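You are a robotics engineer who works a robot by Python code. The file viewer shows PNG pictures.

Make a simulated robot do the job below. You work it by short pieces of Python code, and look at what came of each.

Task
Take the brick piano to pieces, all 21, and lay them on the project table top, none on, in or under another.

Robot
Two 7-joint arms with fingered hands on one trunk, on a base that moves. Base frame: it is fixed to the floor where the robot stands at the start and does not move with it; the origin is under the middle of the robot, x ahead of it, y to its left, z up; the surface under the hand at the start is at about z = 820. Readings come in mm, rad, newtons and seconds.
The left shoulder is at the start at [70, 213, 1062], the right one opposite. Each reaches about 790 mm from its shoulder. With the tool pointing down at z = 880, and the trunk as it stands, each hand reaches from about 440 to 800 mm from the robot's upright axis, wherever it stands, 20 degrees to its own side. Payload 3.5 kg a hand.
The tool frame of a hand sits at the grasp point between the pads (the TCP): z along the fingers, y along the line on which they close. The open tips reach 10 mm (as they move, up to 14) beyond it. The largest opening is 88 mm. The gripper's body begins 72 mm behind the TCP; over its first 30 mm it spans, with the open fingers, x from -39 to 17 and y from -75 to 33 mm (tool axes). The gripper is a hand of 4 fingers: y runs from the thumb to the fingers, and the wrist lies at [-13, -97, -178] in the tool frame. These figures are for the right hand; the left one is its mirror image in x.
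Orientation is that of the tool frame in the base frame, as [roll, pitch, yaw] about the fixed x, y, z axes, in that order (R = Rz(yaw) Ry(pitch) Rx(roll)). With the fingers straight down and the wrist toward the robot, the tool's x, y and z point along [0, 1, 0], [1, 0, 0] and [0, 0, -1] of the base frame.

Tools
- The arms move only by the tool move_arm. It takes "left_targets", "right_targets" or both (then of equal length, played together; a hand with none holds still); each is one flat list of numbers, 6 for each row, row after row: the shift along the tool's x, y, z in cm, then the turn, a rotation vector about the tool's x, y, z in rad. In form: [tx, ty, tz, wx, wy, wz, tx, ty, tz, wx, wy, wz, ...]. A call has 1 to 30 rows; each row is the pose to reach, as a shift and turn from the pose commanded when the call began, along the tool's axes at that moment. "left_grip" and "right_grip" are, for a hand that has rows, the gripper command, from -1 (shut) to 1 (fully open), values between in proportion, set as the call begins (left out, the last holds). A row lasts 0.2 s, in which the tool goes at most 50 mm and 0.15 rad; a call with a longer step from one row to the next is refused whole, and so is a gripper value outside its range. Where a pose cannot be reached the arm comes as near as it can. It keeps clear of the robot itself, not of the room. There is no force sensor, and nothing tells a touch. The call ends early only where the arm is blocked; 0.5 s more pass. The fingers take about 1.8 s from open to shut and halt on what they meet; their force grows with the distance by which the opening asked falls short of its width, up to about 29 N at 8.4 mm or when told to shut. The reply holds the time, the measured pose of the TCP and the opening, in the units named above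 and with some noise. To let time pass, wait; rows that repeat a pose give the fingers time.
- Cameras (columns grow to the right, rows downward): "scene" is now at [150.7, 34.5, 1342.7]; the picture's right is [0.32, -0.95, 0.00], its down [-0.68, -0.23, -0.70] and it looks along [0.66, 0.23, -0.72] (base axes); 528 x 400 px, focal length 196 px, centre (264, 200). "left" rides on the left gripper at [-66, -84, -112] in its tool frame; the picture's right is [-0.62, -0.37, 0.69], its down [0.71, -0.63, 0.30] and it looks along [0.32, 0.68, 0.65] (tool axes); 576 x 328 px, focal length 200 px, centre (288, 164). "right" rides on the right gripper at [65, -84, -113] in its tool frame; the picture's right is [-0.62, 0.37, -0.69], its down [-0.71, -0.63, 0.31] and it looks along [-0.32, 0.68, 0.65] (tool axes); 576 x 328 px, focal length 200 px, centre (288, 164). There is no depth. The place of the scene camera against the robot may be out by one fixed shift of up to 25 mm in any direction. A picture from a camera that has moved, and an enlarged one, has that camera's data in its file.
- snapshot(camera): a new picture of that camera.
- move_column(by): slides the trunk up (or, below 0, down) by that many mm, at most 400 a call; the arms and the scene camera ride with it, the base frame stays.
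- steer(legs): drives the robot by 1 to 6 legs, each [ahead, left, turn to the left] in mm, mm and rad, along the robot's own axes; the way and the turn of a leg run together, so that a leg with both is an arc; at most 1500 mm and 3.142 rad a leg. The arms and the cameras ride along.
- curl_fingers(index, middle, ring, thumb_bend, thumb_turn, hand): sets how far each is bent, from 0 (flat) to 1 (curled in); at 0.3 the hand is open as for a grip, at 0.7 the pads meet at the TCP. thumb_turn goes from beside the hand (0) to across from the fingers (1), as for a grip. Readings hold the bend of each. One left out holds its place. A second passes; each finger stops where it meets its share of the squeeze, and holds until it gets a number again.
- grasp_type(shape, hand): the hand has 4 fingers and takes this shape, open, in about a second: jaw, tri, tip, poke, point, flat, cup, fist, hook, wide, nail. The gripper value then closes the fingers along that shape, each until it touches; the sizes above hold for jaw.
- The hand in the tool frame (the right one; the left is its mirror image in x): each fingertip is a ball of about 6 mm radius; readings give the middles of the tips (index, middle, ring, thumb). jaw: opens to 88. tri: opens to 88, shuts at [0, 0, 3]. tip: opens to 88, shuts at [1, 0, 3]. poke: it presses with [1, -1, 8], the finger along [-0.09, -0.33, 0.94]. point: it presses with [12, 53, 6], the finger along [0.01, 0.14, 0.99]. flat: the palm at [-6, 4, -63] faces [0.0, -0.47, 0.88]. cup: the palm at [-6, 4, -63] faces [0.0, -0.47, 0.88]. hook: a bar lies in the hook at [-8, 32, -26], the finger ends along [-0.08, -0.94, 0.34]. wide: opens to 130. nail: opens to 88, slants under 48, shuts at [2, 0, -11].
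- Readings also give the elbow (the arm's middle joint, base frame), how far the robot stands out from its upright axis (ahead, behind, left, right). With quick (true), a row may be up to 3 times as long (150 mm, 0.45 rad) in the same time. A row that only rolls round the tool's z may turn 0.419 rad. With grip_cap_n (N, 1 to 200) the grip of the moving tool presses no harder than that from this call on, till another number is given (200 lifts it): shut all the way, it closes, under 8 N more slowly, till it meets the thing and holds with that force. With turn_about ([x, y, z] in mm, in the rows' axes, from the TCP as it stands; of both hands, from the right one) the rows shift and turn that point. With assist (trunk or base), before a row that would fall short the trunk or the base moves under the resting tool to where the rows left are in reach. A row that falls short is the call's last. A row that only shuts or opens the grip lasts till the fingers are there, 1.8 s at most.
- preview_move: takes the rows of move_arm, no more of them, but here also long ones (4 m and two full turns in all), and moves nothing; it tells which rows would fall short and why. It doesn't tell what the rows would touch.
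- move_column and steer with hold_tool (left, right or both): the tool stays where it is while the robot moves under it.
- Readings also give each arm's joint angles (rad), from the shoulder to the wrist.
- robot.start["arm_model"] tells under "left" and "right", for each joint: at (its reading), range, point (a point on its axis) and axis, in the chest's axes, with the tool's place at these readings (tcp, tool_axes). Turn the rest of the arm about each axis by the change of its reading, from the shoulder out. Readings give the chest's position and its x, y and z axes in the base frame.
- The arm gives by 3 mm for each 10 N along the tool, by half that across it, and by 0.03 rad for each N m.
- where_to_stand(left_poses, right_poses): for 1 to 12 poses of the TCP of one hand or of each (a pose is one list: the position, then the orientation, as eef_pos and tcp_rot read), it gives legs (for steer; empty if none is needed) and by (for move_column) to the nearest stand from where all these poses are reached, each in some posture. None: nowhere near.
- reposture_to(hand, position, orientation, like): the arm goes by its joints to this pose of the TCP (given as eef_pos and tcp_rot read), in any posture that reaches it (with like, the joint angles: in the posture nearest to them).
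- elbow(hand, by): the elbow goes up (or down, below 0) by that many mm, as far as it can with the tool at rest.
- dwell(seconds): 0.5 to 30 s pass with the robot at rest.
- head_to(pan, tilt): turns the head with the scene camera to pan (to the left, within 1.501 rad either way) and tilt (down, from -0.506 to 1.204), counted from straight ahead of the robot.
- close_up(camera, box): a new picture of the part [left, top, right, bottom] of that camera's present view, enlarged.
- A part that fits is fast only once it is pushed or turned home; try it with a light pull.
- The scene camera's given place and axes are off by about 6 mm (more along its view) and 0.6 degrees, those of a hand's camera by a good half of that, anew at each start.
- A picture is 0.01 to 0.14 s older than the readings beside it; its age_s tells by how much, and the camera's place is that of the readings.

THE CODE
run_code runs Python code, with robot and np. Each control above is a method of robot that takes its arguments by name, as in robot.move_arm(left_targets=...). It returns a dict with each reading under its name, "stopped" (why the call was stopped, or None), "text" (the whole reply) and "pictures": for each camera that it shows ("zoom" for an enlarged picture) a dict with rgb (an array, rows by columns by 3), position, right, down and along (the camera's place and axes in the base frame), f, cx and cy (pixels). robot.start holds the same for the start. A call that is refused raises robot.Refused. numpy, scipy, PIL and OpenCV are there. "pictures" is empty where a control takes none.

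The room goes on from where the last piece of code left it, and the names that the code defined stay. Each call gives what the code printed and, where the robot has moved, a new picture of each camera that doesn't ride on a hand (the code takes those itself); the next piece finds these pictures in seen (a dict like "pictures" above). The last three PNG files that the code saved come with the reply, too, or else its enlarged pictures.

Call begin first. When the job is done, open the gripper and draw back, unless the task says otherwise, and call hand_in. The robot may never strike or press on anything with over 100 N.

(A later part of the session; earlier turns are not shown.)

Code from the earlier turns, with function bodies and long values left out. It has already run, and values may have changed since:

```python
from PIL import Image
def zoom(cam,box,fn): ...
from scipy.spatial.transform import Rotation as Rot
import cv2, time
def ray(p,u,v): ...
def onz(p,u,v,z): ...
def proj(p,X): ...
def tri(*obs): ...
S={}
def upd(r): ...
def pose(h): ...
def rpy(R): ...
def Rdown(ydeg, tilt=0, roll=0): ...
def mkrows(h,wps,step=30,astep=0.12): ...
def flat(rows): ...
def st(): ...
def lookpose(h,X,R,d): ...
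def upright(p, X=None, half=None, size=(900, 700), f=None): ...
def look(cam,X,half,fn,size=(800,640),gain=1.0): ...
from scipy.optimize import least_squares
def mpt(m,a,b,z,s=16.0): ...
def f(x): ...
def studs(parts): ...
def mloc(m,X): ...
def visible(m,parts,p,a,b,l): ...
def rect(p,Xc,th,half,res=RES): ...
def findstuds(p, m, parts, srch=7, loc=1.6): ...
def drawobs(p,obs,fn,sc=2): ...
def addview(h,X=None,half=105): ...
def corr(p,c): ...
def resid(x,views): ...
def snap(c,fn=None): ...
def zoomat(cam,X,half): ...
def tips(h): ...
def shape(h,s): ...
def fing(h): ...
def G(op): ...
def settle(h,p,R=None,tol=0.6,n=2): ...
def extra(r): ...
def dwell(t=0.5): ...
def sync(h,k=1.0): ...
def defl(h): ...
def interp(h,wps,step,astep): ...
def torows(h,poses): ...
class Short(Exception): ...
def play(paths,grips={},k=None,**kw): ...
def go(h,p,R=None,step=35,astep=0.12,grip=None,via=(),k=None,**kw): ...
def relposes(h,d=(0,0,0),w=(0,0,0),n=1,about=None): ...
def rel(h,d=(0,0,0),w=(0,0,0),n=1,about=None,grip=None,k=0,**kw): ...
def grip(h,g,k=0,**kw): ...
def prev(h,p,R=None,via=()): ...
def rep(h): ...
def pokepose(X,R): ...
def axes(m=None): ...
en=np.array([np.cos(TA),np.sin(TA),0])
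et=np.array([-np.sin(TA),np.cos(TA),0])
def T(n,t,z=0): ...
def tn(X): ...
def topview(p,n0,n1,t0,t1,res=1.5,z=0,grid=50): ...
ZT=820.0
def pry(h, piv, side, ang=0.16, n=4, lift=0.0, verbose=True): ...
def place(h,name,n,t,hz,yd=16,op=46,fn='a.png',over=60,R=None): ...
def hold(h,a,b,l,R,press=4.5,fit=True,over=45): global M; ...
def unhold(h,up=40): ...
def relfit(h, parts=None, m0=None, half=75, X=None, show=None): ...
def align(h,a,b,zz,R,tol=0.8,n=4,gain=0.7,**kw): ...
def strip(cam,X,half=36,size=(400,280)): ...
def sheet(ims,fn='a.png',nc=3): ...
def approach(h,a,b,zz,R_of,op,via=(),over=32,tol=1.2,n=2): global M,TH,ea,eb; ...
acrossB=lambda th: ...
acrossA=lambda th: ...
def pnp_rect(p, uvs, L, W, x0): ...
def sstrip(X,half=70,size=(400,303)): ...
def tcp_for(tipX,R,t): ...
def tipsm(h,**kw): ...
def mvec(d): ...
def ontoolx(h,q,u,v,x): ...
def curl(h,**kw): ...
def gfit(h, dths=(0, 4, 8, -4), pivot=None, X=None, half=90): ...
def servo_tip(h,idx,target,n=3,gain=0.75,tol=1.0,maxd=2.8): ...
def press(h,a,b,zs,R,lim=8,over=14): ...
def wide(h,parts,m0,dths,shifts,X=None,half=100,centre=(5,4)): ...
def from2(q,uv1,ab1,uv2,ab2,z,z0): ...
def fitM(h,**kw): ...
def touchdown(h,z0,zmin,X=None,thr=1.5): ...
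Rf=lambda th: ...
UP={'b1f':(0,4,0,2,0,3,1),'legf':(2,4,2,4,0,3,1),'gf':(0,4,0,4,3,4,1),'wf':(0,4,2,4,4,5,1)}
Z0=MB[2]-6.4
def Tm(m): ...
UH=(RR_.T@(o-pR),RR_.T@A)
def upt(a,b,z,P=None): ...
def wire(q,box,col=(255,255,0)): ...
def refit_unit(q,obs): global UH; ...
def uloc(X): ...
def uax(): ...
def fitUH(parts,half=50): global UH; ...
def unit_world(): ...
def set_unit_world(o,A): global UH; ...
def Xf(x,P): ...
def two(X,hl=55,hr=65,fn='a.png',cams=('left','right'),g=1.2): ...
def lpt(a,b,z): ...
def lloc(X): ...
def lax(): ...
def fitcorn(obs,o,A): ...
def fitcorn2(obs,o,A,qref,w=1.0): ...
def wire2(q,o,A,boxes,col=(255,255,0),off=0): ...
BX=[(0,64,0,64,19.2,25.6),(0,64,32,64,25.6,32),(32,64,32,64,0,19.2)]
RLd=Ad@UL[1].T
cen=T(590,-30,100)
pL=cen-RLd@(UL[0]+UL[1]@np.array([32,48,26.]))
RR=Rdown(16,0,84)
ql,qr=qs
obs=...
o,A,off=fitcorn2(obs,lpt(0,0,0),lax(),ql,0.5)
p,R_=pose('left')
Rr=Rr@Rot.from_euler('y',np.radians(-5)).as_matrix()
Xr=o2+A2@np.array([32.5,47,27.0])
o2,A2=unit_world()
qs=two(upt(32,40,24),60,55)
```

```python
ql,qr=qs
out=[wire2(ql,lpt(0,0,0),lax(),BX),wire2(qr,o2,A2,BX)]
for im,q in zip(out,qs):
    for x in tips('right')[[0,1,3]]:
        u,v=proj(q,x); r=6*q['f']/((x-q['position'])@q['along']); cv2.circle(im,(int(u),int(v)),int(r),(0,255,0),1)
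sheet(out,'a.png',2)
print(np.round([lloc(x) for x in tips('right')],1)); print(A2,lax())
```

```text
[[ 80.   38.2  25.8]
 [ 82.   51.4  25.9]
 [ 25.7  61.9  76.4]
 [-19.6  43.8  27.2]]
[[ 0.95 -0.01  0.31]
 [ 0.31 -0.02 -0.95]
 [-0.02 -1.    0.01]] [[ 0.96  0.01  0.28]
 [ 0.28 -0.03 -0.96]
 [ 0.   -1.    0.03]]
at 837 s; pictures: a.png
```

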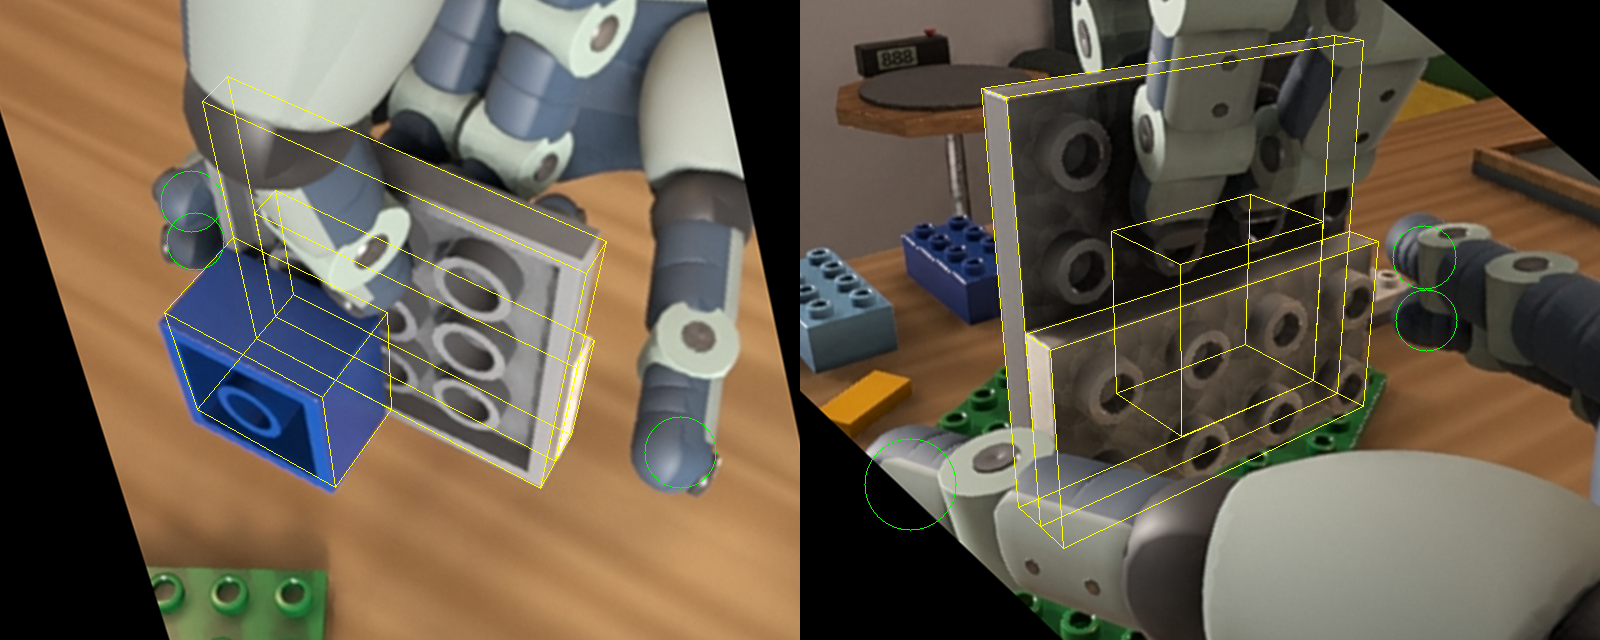

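```python
rel('right',A2@np.array([0.7,0.5,-3.5]),w=[0,0,0.025],n=2); set_unit_world(o2,A2)
grip('right',-1,grip_cap_n=14); dwell(0.7)
rep('right');rep('left'); set_unit_world(o2,A2); fitUH(UP); o2,A2=unit_world()
print(np.round([uloc(x) for x in tips('right')],1))
qs=two(upt(32,40,24),60,55)
```

```text
right defl [ 0.66  0.02 -0.58] rot(mrad) [ 2. -1. -1.] open 63.8 tips [[7.4, 39.8, 5.5], [-7.9, 37.2, 3.3], [-21.3, -5.5, -51.5], [0.0, -34.2, 3.0]]
left defl [0.47 0.97 1.07] rot(mrad) [-2. -1.  1.] open 4.3 tips [[-6.9, 5.2, 3.2], [9.1, 4.8, 2.4], [21.9, -3.6, -54.5], [2.4, -9.9, 2.7]]
studs 11 res 0.12
[[71.2 42.1 19.8]
 [68.6 57.  24. ]
 [24.6 63.  79.1]
 [-2.8 49.4 21.6]]
at 840 s; pictures: scene, a.png
```

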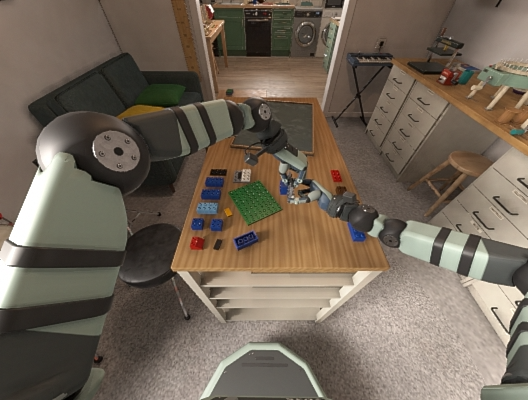

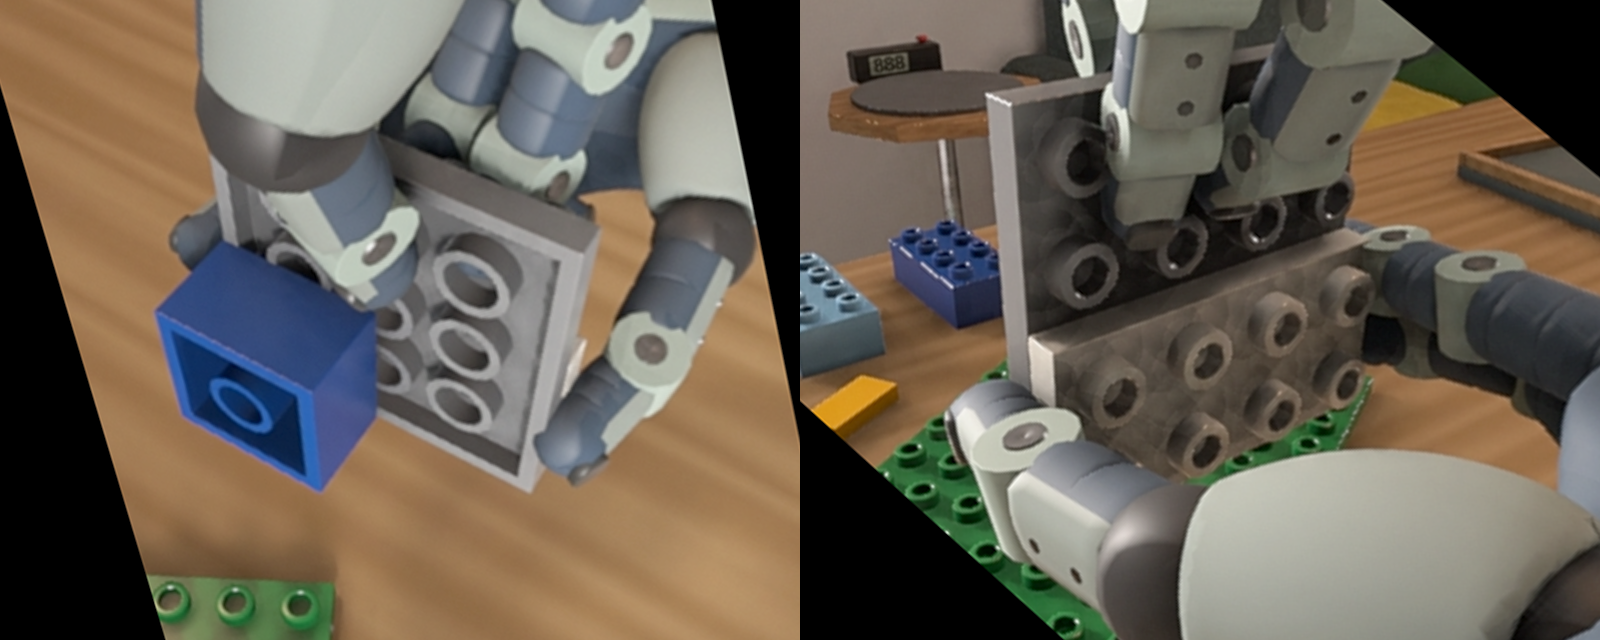

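```python
grip('right',G(72)); rel('right',A2@np.array([0.5,-1.0,3.2]),n=2); set_unit_world(o2,A2)
grip('right',-1,grip_cap_n=14); dwell(0.5)
rep('right');rep('left'); set_unit_world(o2,A2); fitUH(UP); o2,A2=unit_world()
print(np.round([uloc(x) for x in tips('right')],1))
qs=two(upt(32,40,24),60,55)
```

```text
right defl [ 0.07 -0.47 -0.15] rot(mrad) [ 4.  2. -2.] open 58.8 tips [[6.9, 37.1, 2.2], [-7.5, 37.7, 3.0], [-21.4, -6.3, -52.1], [0.1, -34.0, 3.2]]
left defl [0.17 0.67 1.17] rot(mrad) [-2. -1. -1.] open 3.6 tips [[-6.0, 4.9, 3.1], [8.1, 4.4, 1.5], [21.9, -3.6, -54.5], [1.1, -9.1, 1.9]]
studs 9 res 0.09
[[66.2 38.9 29.5]
 [66.9 53.2 30.6]
 [16.8 60.9 81.5]
 [-4.3 46.7 21.1]]
at 845 s; pictures: scene, a.png
```

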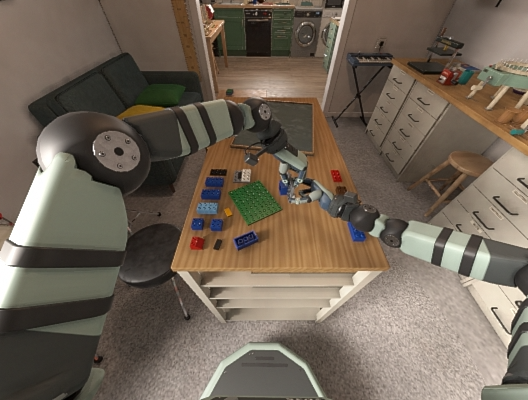

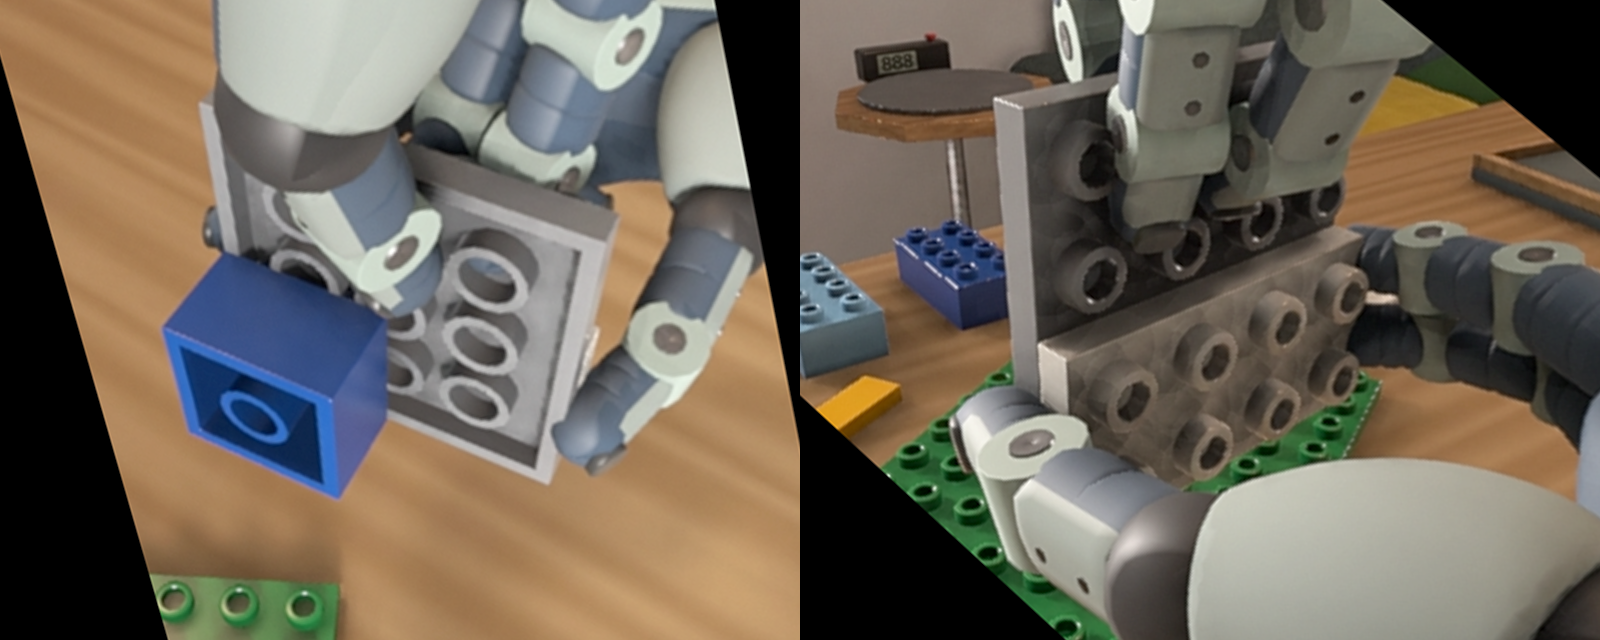

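```python
grip('right',G(74)); set_unit_world(o2,A2); fitUH(UP); o2,A2=unit_world()
print(np.round([uloc(x) for x in tips('right')],1), S['right_fingertips'])
def sq():
    global o2,A2
    Rr=np.stack([-A2[:,1],A2[:,0],-A2[:,2]],1)@Rot.from_euler('y',np.radians(-3)).as_matrix()
    Xr=o2+A2@np.array([31,47,28.3]); e=defl('right')[0]
    go('right',Xr-0.6*e,Rr,step=4,astep=0.04,k=0); set_unit_world(o2,A2); dwell(0.5); set_unit_world(o2,A2); fitUH(UP); o2,A2=unit_world()
    print(np.round([uloc(x) for x in tips('right')],1))
sq(); rep('left')
qs=two(upt(32,40,24),60,55)
```

```text
studs 11 res 0.08
[[ 74.3  37.9  29.1]
 [ 74.9  51.8  30.8]
 [ 20.5  60.8  78.3]
 [-12.5  47.8  21. ]] [[6.9, 43.4, 2.7], [-7.1, 43.6, 3.0], [-21.4, -6.3, -48.0], [0.4, -44.1, 3.4]]
studs 13 res 0.08
[[ 75.8  37.9  25.1]
 [ 76.5  51.9  25.9]
 [ 28.4  63.2  76.3]
 [-11.4  47.3  26.2]]
left defl [0.07 0.77 1.17] rot(mrad) [-2. -1. -1.] open 2.9 tips [[-7.1, 4.5, 3.3], [5.9, 4.1, 2.6], [21.9, -3.6, -54.5], [-0.7, -8.3, 2.0]]
at 848 s; pictures: scene, a.png
```

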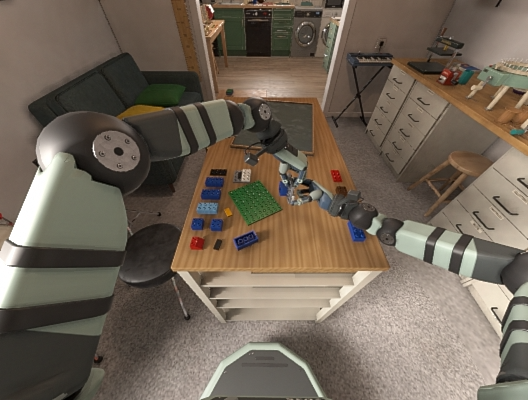

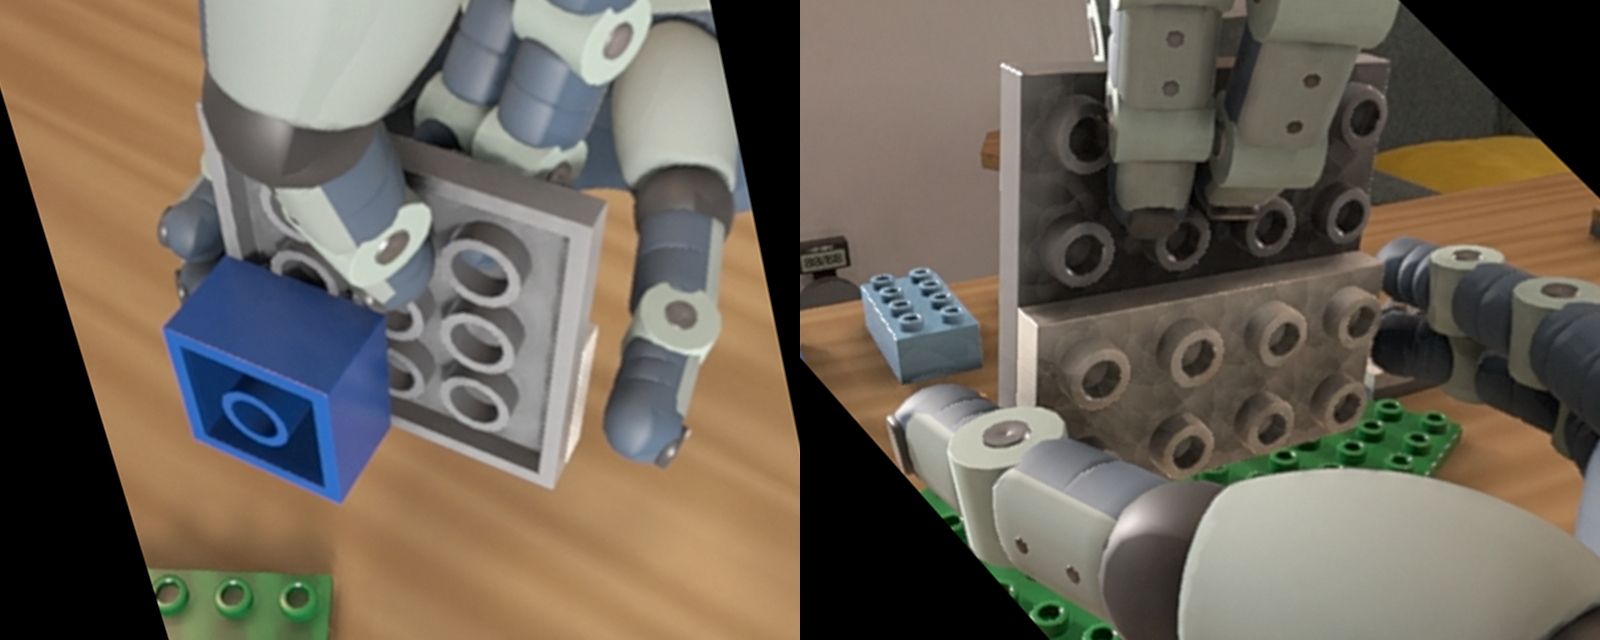

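```python
rel('right',A2@np.array([0,1.0,-0.5])); set_unit_world(o2,A2)
grip('right',-1,grip_cap_n=14); dwell(0.5)
rep('right');rep('left'); set_unit_world(o2,A2); fitUH(UP); o2,A2=unit_world()
print(np.round([uloc(x) for x in tips('right')],1))
qs=two(upt(32,40,24),60,55)
```

```text
right defl [0.6  0.11 0.77] rot(mrad) [-1.  1. -6.] open 59.8 tips [[8.0, 35.1, 3.3], [-6.5, 34.6, 3.1], [-21.2, -6.4, -52.7], [-0.5, -35.6, 3.2]]
left defl [-0.93 -0.73  0.37] rot(mrad) [-2.  1. -1.] open 4.1 tips [[-7.1, 4.5, 3.3], [7.9, 4.3, 0.5], [21.9, -3.6, -54.5], [0.5, -8.9, 1.7]]
studs 13 res 0.06
[[67.6 38.5 24.8]
 [67.4 53.  26.2]
 [26.4 64.  82.8]
 [-2.9 48.5 25.2]]
at 850 s; pictures: scene, a.png
```

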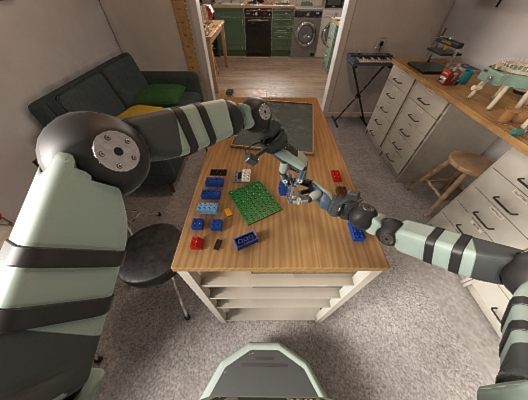

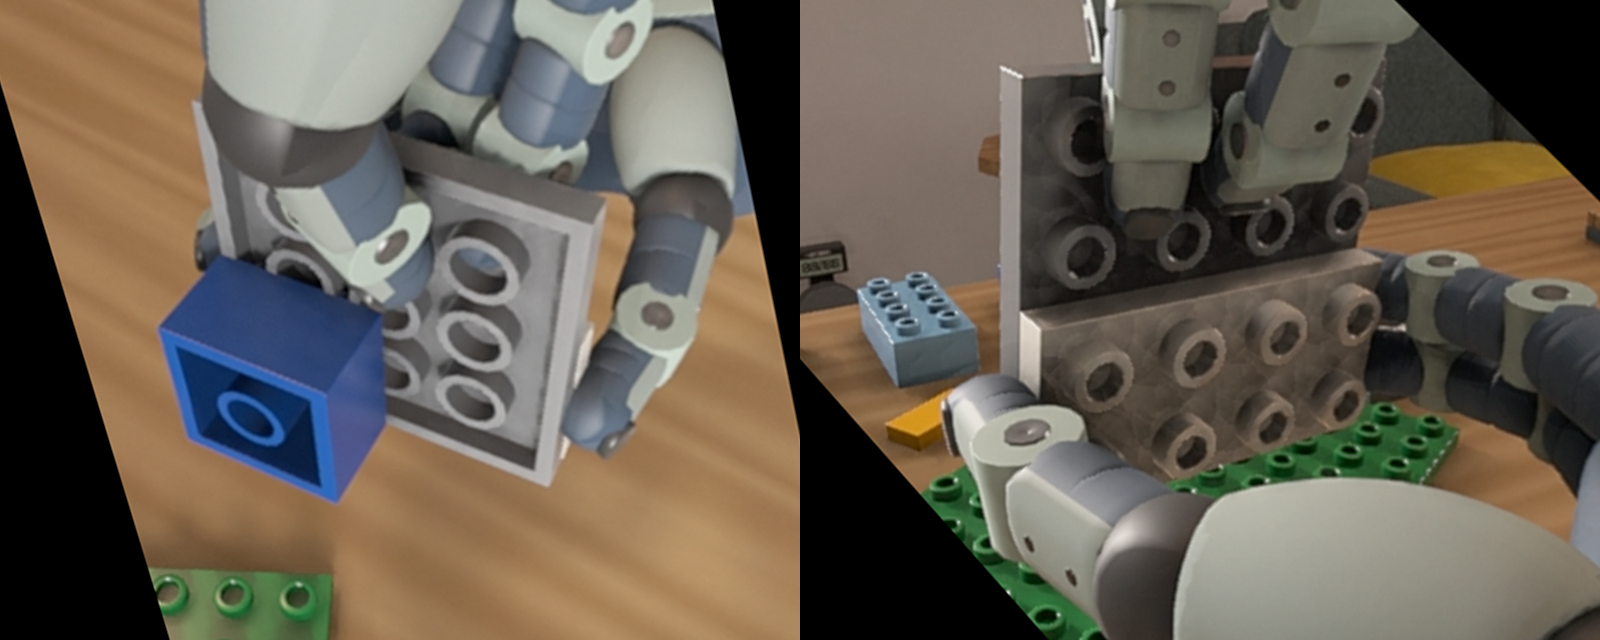

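```python
grip('left',G(18)); grip('left',G(36)); rel('left',[0,0,20],n=2); rel('left',et*15+[0,0,35],n=2,k=0.7)
fitUH(UP); o2,A2=unit_world(); print(np.round([uloc(x) for x in tips('right')],1),A2); rep('right')
def RLeg(A2,r=8): return np.stack([A2[:,1],A2[:,0],A2[:,2]],1)@Rot.from_euler('y',np.radians(r)).as_matrix()
RL2=RLeg(A2); print(RL2,Rdown(20,0,-82))
XLg=upt(48,48,5); pre=XLg-A2[:,2]*70+[0,0,15]
mid=(pre+[0,0,70]+et*10,Rdown(-30,0,-40))
prev('left',pre,RL2,via=[mid]); prev('left',XLg,RL2,via=[mid,(pre,RL2)])
```

```text
studs 15 res 0.06
[[65.8 40.6 26.5]
 [66.3 55.4 27. ]
 [28.7 69.3 84.4]
 [-4.2 50.3 26. ]] [[ 0.92 -0.07  0.39]
 [ 0.39  0.01 -0.92]
 [-0.06 -1.   -0.04]]
right defl [-0.5  -1.19 -0.33] rot(mrad) [-1.  1. -6.] open 57.7 tips [[8.3, 34.2, 2.9], [-6.6, 34.3, 3.0], [-21.8, -2.9, -54.4], [0.4, -36.1, 2.8]]
[[-0.12  0.92  0.37]
 [ 0.14  0.39 -0.91]
 [-0.98 -0.06 -0.17]] [[-0.05  0.94  0.34]
 [ 0.13  0.34 -0.93]
 [-0.99  0.   -0.14]]
every row is in reach
every row is in reach
at 854 s; pictures: scene, 2119_zoom.png
```

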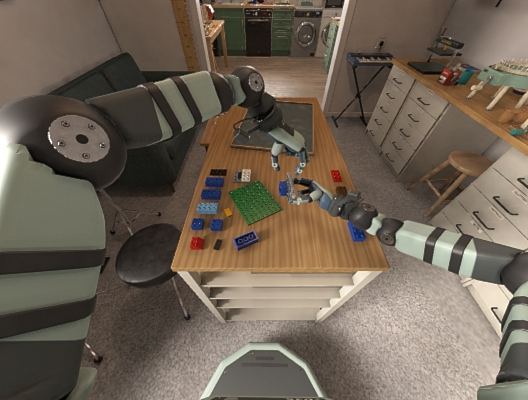

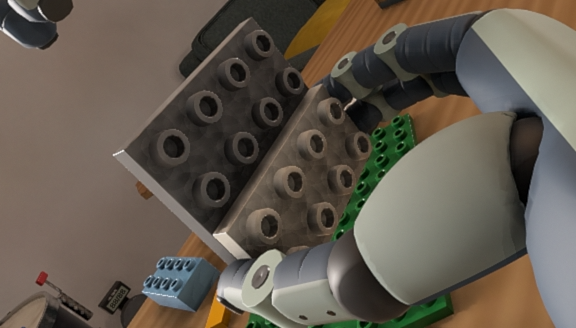

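```python
RL2=RLeg(A2,5)
go('left',pre,RL2,via=[mid],grip=G(52),astep=0.14)
fitUH(UP); o2,A2=unit_world(); print(np.round([uloc(x) for x in tips('right')],1))
RL2=RLeg(A2,5); go('left',upt(48,48,-22),RL2,step=25)
print(np.round([uloc(x) for x in tips('left')],1))
qs=two(upt(48,48,10),45,70)
out=[wire2(q,*unit_world(),BX) for q in qs]
for im,q in zip(out,qs):
    for x in tips('left')[[0,1,3]]:
        u,v=proj(q,x); r=6*q['f']/((x-q['position'])@q['along']); cv2.circle(im,(int(u),int(v)),int(r),(0,255,0),1)
sheet(out,'a.png',2)
```

```text
studs 15 res 0.03
[[68.  40.3 24.6]
 [68.5 54.5 25.8]
 [30.6 68.5 83. ]
 [-1.9 49.6 24.6]]
[[ 80.4  41.7 -18.2]
 [ 81.3  55.9 -19.9]
 [ 42.9  65.3 -70.8]
 [ 15.8  49.6 -20.5]]
at 860 s; pictures: scene, a.png
```

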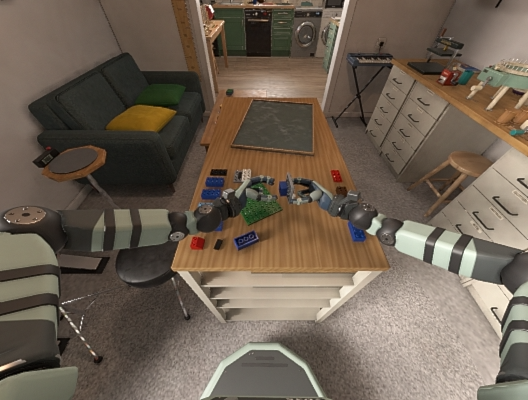

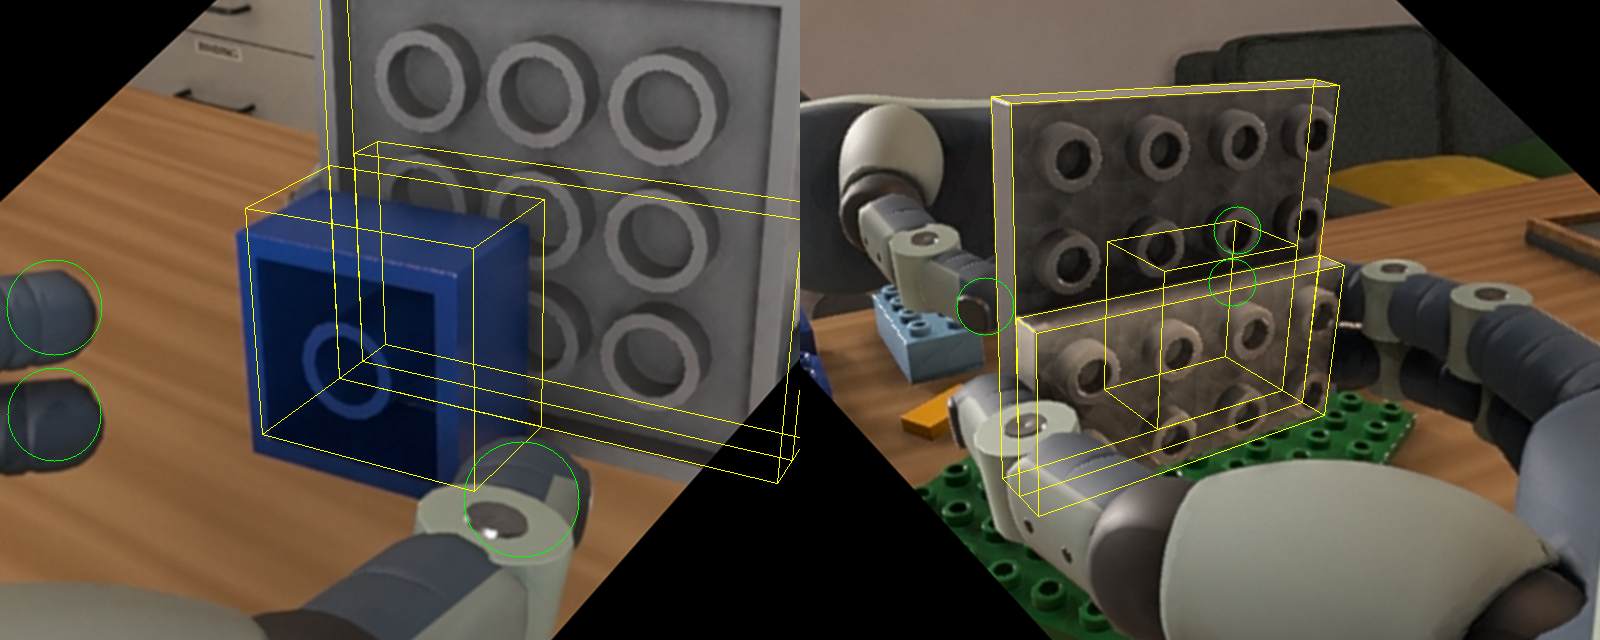

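```python
ql=qs[0]; o2,A2=unit_world()
ob=[((64,32,0),(236,233)),((32,32,0),(457,272)),((64,64,0),(253,452)),((32,32,19.2),(528,225)),((64,32,19.2),(318,190)),((16,16,19.2),(666,109)),((32,16,19.2),(536,97)),((48,16,19.2),(420,85)),((16,48,19.2),(652,362))]
s=least_squares(lambda x:np.concatenate([proj(ql,o2+A2@(np.array(p)+x))-uv for p,uv in ob]),np.zeros(3),loss='soft_l1'); print(s.x,np.round(s.fun,1)); offL=s.x
e=defl('left')[0]
go('left',upt(*(np.array([48,48,6.0])+offL))-e*0.5,RL2,step=10,k=0); dwell(0.5)
print(np.round([uloc(x)-offL for x in tips('left')],1))
qs=two(upt(48,48,10),45,70)
```

```text
[ 0.84  2.77 -1.24] [-0.5 -1.9  4.7  1.8  0.2  3.4  6.  -2.7  1.9 -3.  -4.1  2.9 -0.5 -0.  -0.1 -1.7 -2.5  1. ]
[[ 78.8  40.9  11.2]
 [ 79.7  55.2   9.7]
 [ 41.4  64.9 -41.2]
 [ 14.2  48.7   8.9]]
at 861 s; pictures: scene, a.png
```

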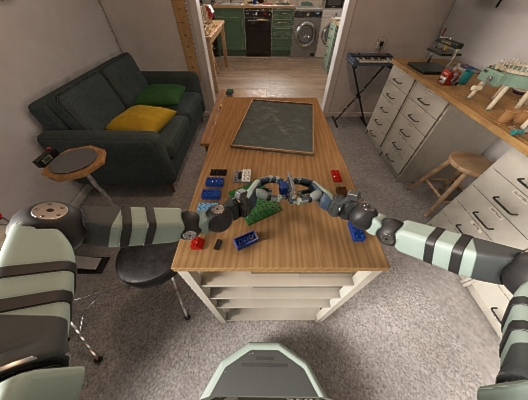

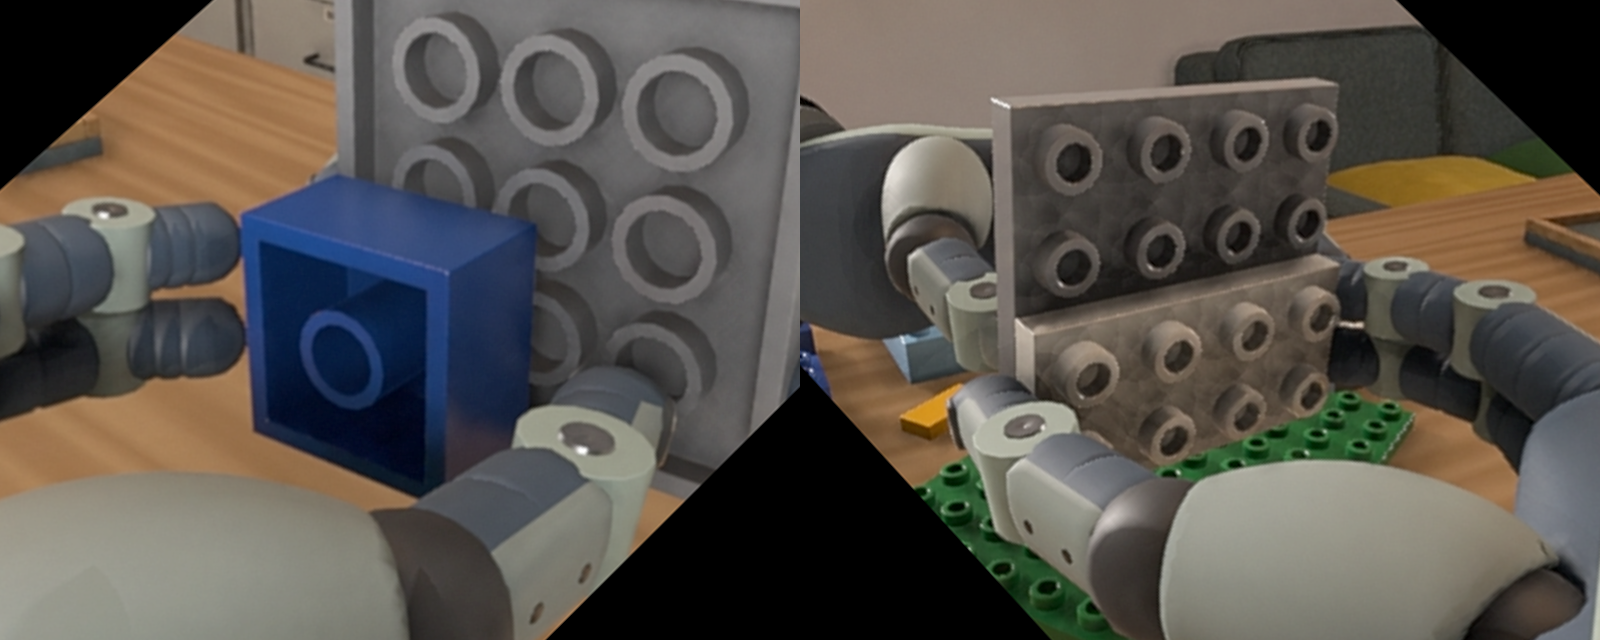

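```python
rel('left',A2@np.array([1,0,-0.5]))
grip('left',-1,grip_cap_n=200); grip('right',-1,grip_cap_n=22); dwell(0.5); rep('left'); rep('right')
fitUH(UP); o2,A2=unit_world(); print(np.round([uloc(x) for x in tips('right')],1)); print(np.round([uloc(x)-offL for x in tips('left')],1))
piv=upt(*(np.array([32,48,19.2])+offL))
for i in range(4):
    rel('left',w=-A2[:,1]*0.04,about=piv,n=2); print(i,defl('left')[0],np.round(defl('left')[1]*1e3),S['left_opening'],'|',defl('right')[0],S['right_opening'])
fitUH(UP); print(np.round([uloc(x) for x in tips('right')],1))
qs=two(upt(48,48,10),45,70)
```

```text
left defl [ 1.69 -0.23 -0.69] rot(mrad) [-5. -0.  0.] open 20.7 tips [[-7.3, 17.2, 2.9], [8.3, 16.1, 3.0], [20.9, -4.7, -54.6], [0.2, -21.1, 2.3]]
right defl [ 1.1   0.31 -0.03] rot(mrad) [-1.  1. -5.] open 55.5 tips [[6.9, 33.3, 3.4], [-7.9, 34.1, 2.2], [-21.8, -2.9, -54.4], [0.6, -35.7, 3.3]]
studs 15 res 0.02
[[66.8 41.5 25.1]
 [67.8 56.1 27.2]
 [30.1 67.1 84. ]
 [-2.1 49.  24.5]]
[[ 67.   42.2   9.8]
 [ 65.8  57.8   9. ]
 [ 45.1  67.1 -49.2]
 [ 28.7  49.5   8.7]]
0 [ 1.35 -1.4   0.85] [-5. -4. -2.] 20.7 | [0.9  0.41 0.17] 55.1
1 [ 0.93  0.06 -1.21] [-10.  -4.  -6.] 20.6 | [0.5  0.81 0.17] 55.1
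2 [-0.08 -2.04 -0.08] [-7. -1. -4.] 20.5 | [0.5  0.71 0.27] 54.5
3 [ 0.12 -1.22  0.36] [-7. -3. -5.] 21.1 | [ 0.8   0.51 -0.13] 54.5
studs 15 res 0.06
[[65.9 40.3 27.9]
 [66.8 55.9 28.6]
 [27.8 67.5 84.8]
 [-1.8 50.2 24.4]]
at 868 s; pictures: scene, a.png
```

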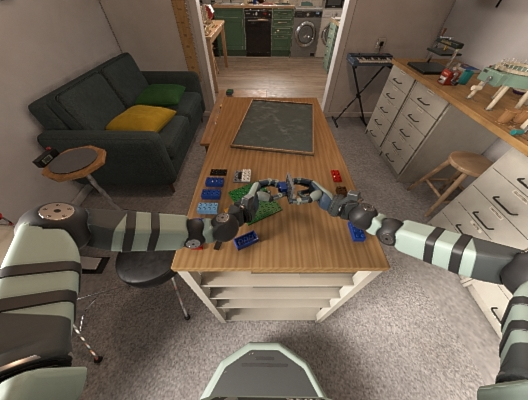

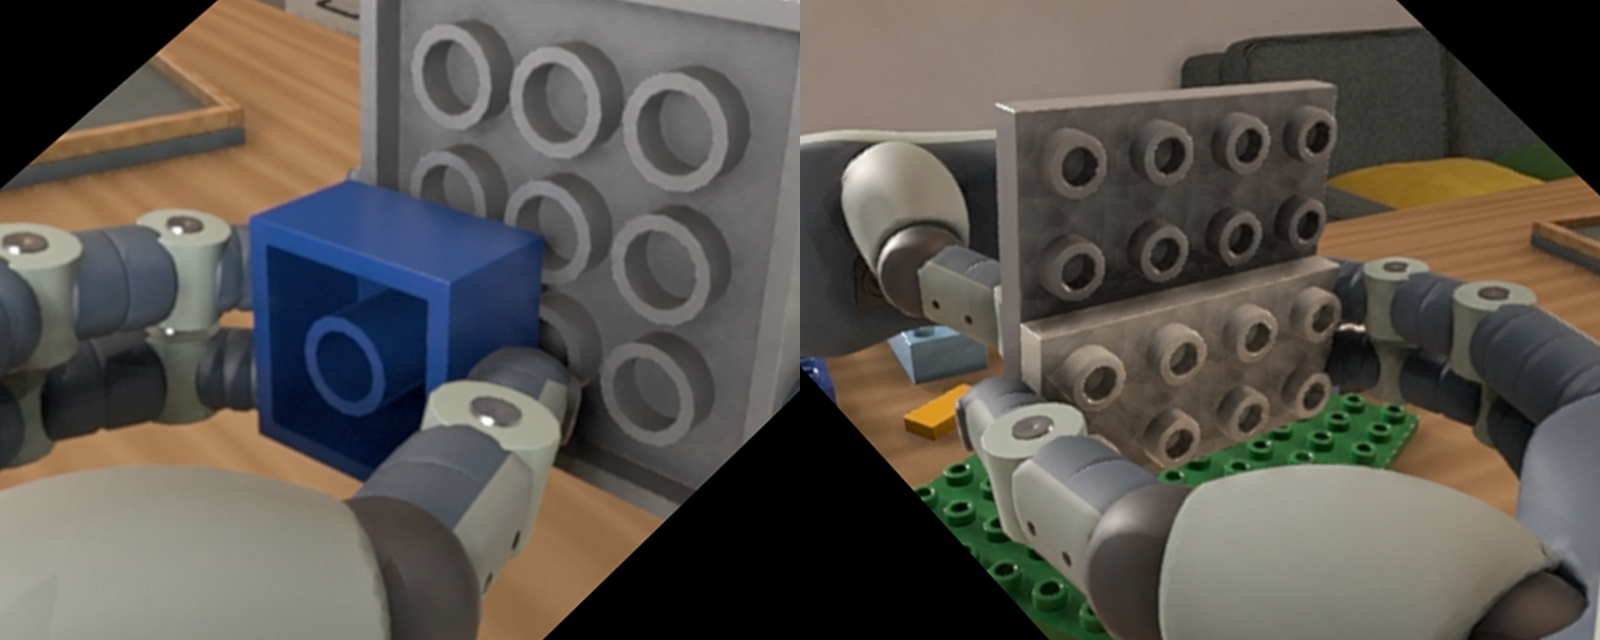

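```python
ims=[]
for i in range(3):
    rel('left',d=A2[:,2]*0.3,w=-A2[:,1]*0.045,about=piv,n=1); print(i,defl('left')[0],np.round(defl('left')[1]*1e3),S['left_opening'],'|',defl('right')[0],S['right_opening'])
    fitUH(UP); t=np.array([uloc(x) for x in tips('right')[[0,1,3]]]); print(np.round(t,1).tolist(), np.round([uloc(x)-offL for x in tips('left')[[0,1,3]]],1).tolist())
    if t[:2,2].mean()>30.3 or t[2,2]<21.5: break
qs=two(upt(48,48,10),45,70)
look('scene',upt(48,48,15),45,'s.png',gain=1.4);
```

```text
0 [ 1.72 -1.01  0.31] [-8. -2.  1.] 21.3 | [ 1.    0.51 -0.03] 54.6
studs 15 res 0.05
[[66.9, 40.6, 25.8], [67.1, 55.5, 27.0], [-2.8, 48.7, 24.3]] [[63.3, 42.7, 5.1], [64.7, 56.5, 4.6], [26.3, 48.8, 10.5]]
1 [-0.28 -2.17  1.15] [-2.  5. -1.] 21.3 | [0.8  0.41 0.07] 54.0
studs 15 res 0.02
[[66.9, 40.7, 25.8], [67.2, 55.6, 27.1], [-1.2, 49.0, 25.1]] [[60.5, 42.4, 4.4], [60.8, 55.9, 4.3], [23.7, 48.7, 11.4]]
2 [ 0.31 -2.59  1.2 ] [-5. -2. -3.] 21.3 | [-1.4  -1.69  0.87] 53.8
studs 15 res 0.06
[[64.3, 40.1, 25.8], [64.6, 55.0, 27.0], [-3.8, 48.5, 25.2]] [[60.2, 42.1, 2.9], [60.6, 55.7, 2.8], [23.9, 48.8, 11.7]]
at 870 s; pictures: scene, a.png, s.png
```

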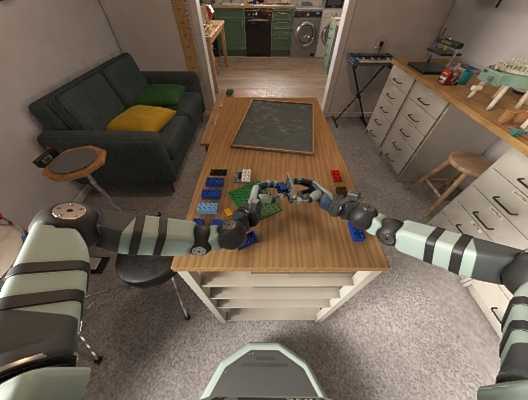

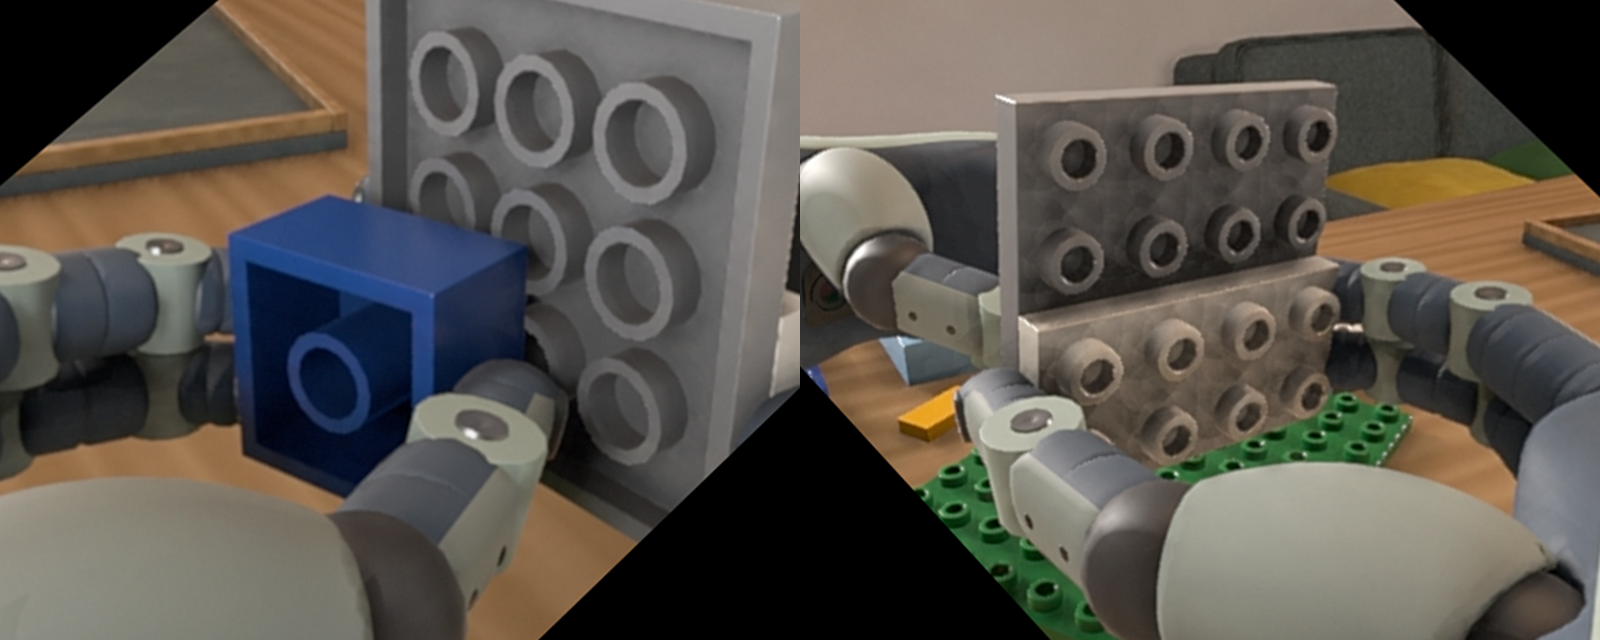

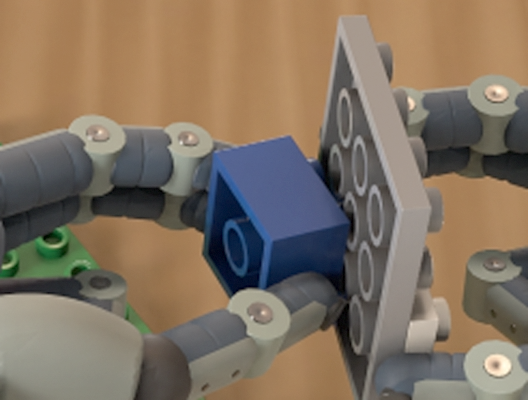

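```python
rel('left',d=-A2[:,2]*4,n=2); print(defl('left')[0],defl('right')[0])
rel('left',d=-A2[:,2]*10,n=2); print(defl('left')[0],defl('right')[0])
grip('right',-1,grip_cap_n=14); grip('left',-1,grip_cap_n=14)
rel('left',d=-A2[:,2]*30+[0,0,5],n=2,k=0.7)
fitUH(UP); print(np.round([uloc(x) for x in tips('right')[[0,1,3]]],1)); rep('left')
look('scene',upt(48,48,0),70,'s.png',gain=1.3)
p=snap('scene'); Image.fromarray(topview(zoomat('scene',T(620,0,0),330),400,880,-290,290,res=1.5)).save('t.png')
```

```text
[ 1.07 -2.57  0.67] [-0.6   0.71 -0.33]
[ 0.57 -1.45  0.48] [ 0.2  -0.89  1.27]
studs 15 res 0.09
[[68.  39.7 26.1]
 [67.7 54.3 26.9]
 [-2.2 48.7 25.4]]
left defl [ 0.11 -0.1   0.18] rot(mrad) [-1. -0.  0.] open 23.6 tips [[-7.0, 16.9, 3.2], [6.7, 17.0, 3.8], [21.6, -4.6, -56.3], [0.6, -22.0, 0.7]]
at 874 s; pictures: scene, s.png, t.png
```

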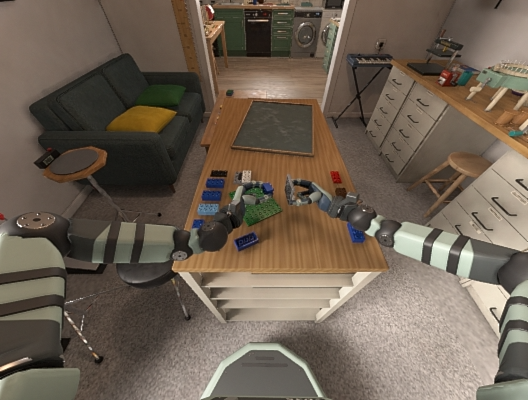

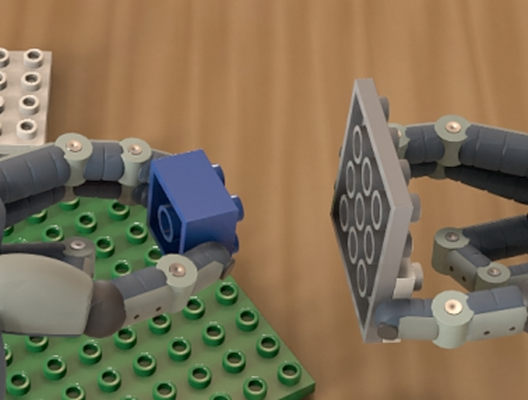

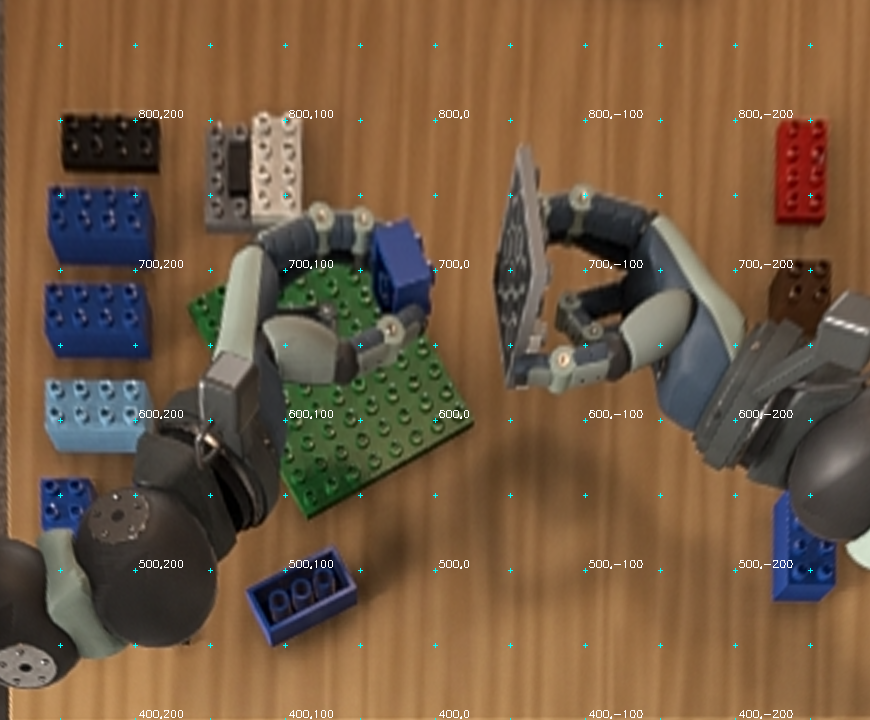

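```python
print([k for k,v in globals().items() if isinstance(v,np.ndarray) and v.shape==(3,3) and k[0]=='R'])
go('left',T(560,70,130),Rdown(10,0,-50),astep=0.1)
Ad=np.stack([en,-et,[0,0,1.]],1)
def handfor(Ad,X,pu):
    R=Ad@UH[1].T; return X-R@(UH[0]+UH[1]@np.array(pu,float)),R
p,R=handfor(Ad,T(620,-115,0)+[0,0,Z0-ZT+30],(32,48,19.2))
go('right',p,R,via=[(p+[0,0,50],R)],astep=0.1); fitUH(UP); print(np.round([uloc(x) for x in tips('right')[[0,1,3]]],1)); print(uax(), upt(32,48,19.2)[2]-Z0)
```

```text
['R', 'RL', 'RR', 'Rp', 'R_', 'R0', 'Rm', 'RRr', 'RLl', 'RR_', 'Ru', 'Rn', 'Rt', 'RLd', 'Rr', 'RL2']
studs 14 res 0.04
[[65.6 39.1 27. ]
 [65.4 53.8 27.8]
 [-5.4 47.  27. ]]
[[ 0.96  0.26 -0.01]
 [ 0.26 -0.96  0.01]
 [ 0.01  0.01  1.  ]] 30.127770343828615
at 881 s; pictures: scene, 2188_zoom.png
```

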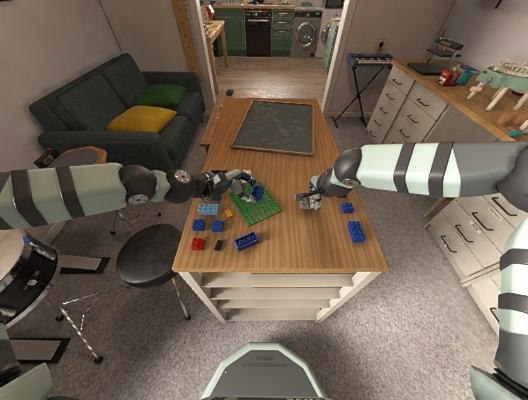

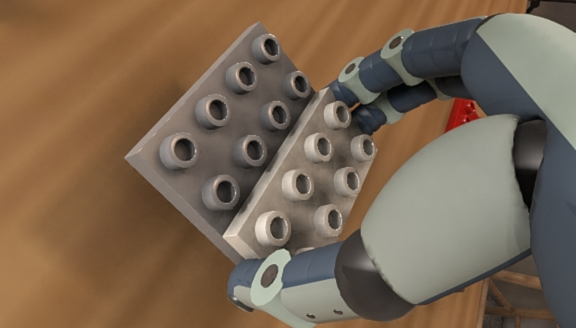

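```python
p,R=handfor(Ad,T(620,-115,0)+[0,0,Z0-ZT],(32,48,19.2))
go('right',p+[0,0,5],R,step=12); dwell(0.5); fitUH(UP)
for i in range(6):
    hgt=upt(32,48,19.2)[2]-Z0; print('h',round(hgt,1),defl('right')[0])
    if hgt<0.5: break
    rel('right',[0,0,-min(2.5,hgt)])
o2,A2=unit_world()
grip('right',G(70)); grip('right',G(80)); rel('right',[0,0,35],n=3,k=0.5)
PARTS={'gf':(0,4,0,4,0,1,1),'wf':(0,4,2,4,1,2,1)}
oo=o2+A2@[0,0,19.2]; M=np.array([oo[0],oo[1],Z0,np.arctan2(A2[1,0],A2[0,0])]); M=fitM('right'); ea,eb=axes(); TH=np.degrees(M[3]); print(M,tn(M[:3]),TH)
# the leg: fingers down, studs down
RLp=Rdown(16)
go('left',T(500,0,70),RLp,via=[(T(540,40,130),Rdown(12,0,-25))],astep=0.1)
q=look('left',pose('left')[0],40,'l.png',gain=1.3); rep('left')
```

```text
studs 15 res 0.10
h 4.8 [-0.05  0.   -0.05]
h 2.6 [ 0.25 -0.3   0.25]
h -0.3 [-0.35  0.   -0.15]
fit right 16 med res 0.10 centre shift [-0.44  0.65  0.  ] dth 0.44 th 16.6
[581.93  96.57 821.15   0.29] [586.01 -67.57   1.15] 16.57341688994902
left defl [-0.19 -0.4   0.3 ] rot(mrad) [-1. -0.  0.] open 23.2 tips [[-7.9, 17.2, 3.7], [7.3, 17.9, 4.5], [21.6, -4.6, -56.3], [1.0, -21.4, 1.7]]
at 889 s; pictures: scene, l.png
```

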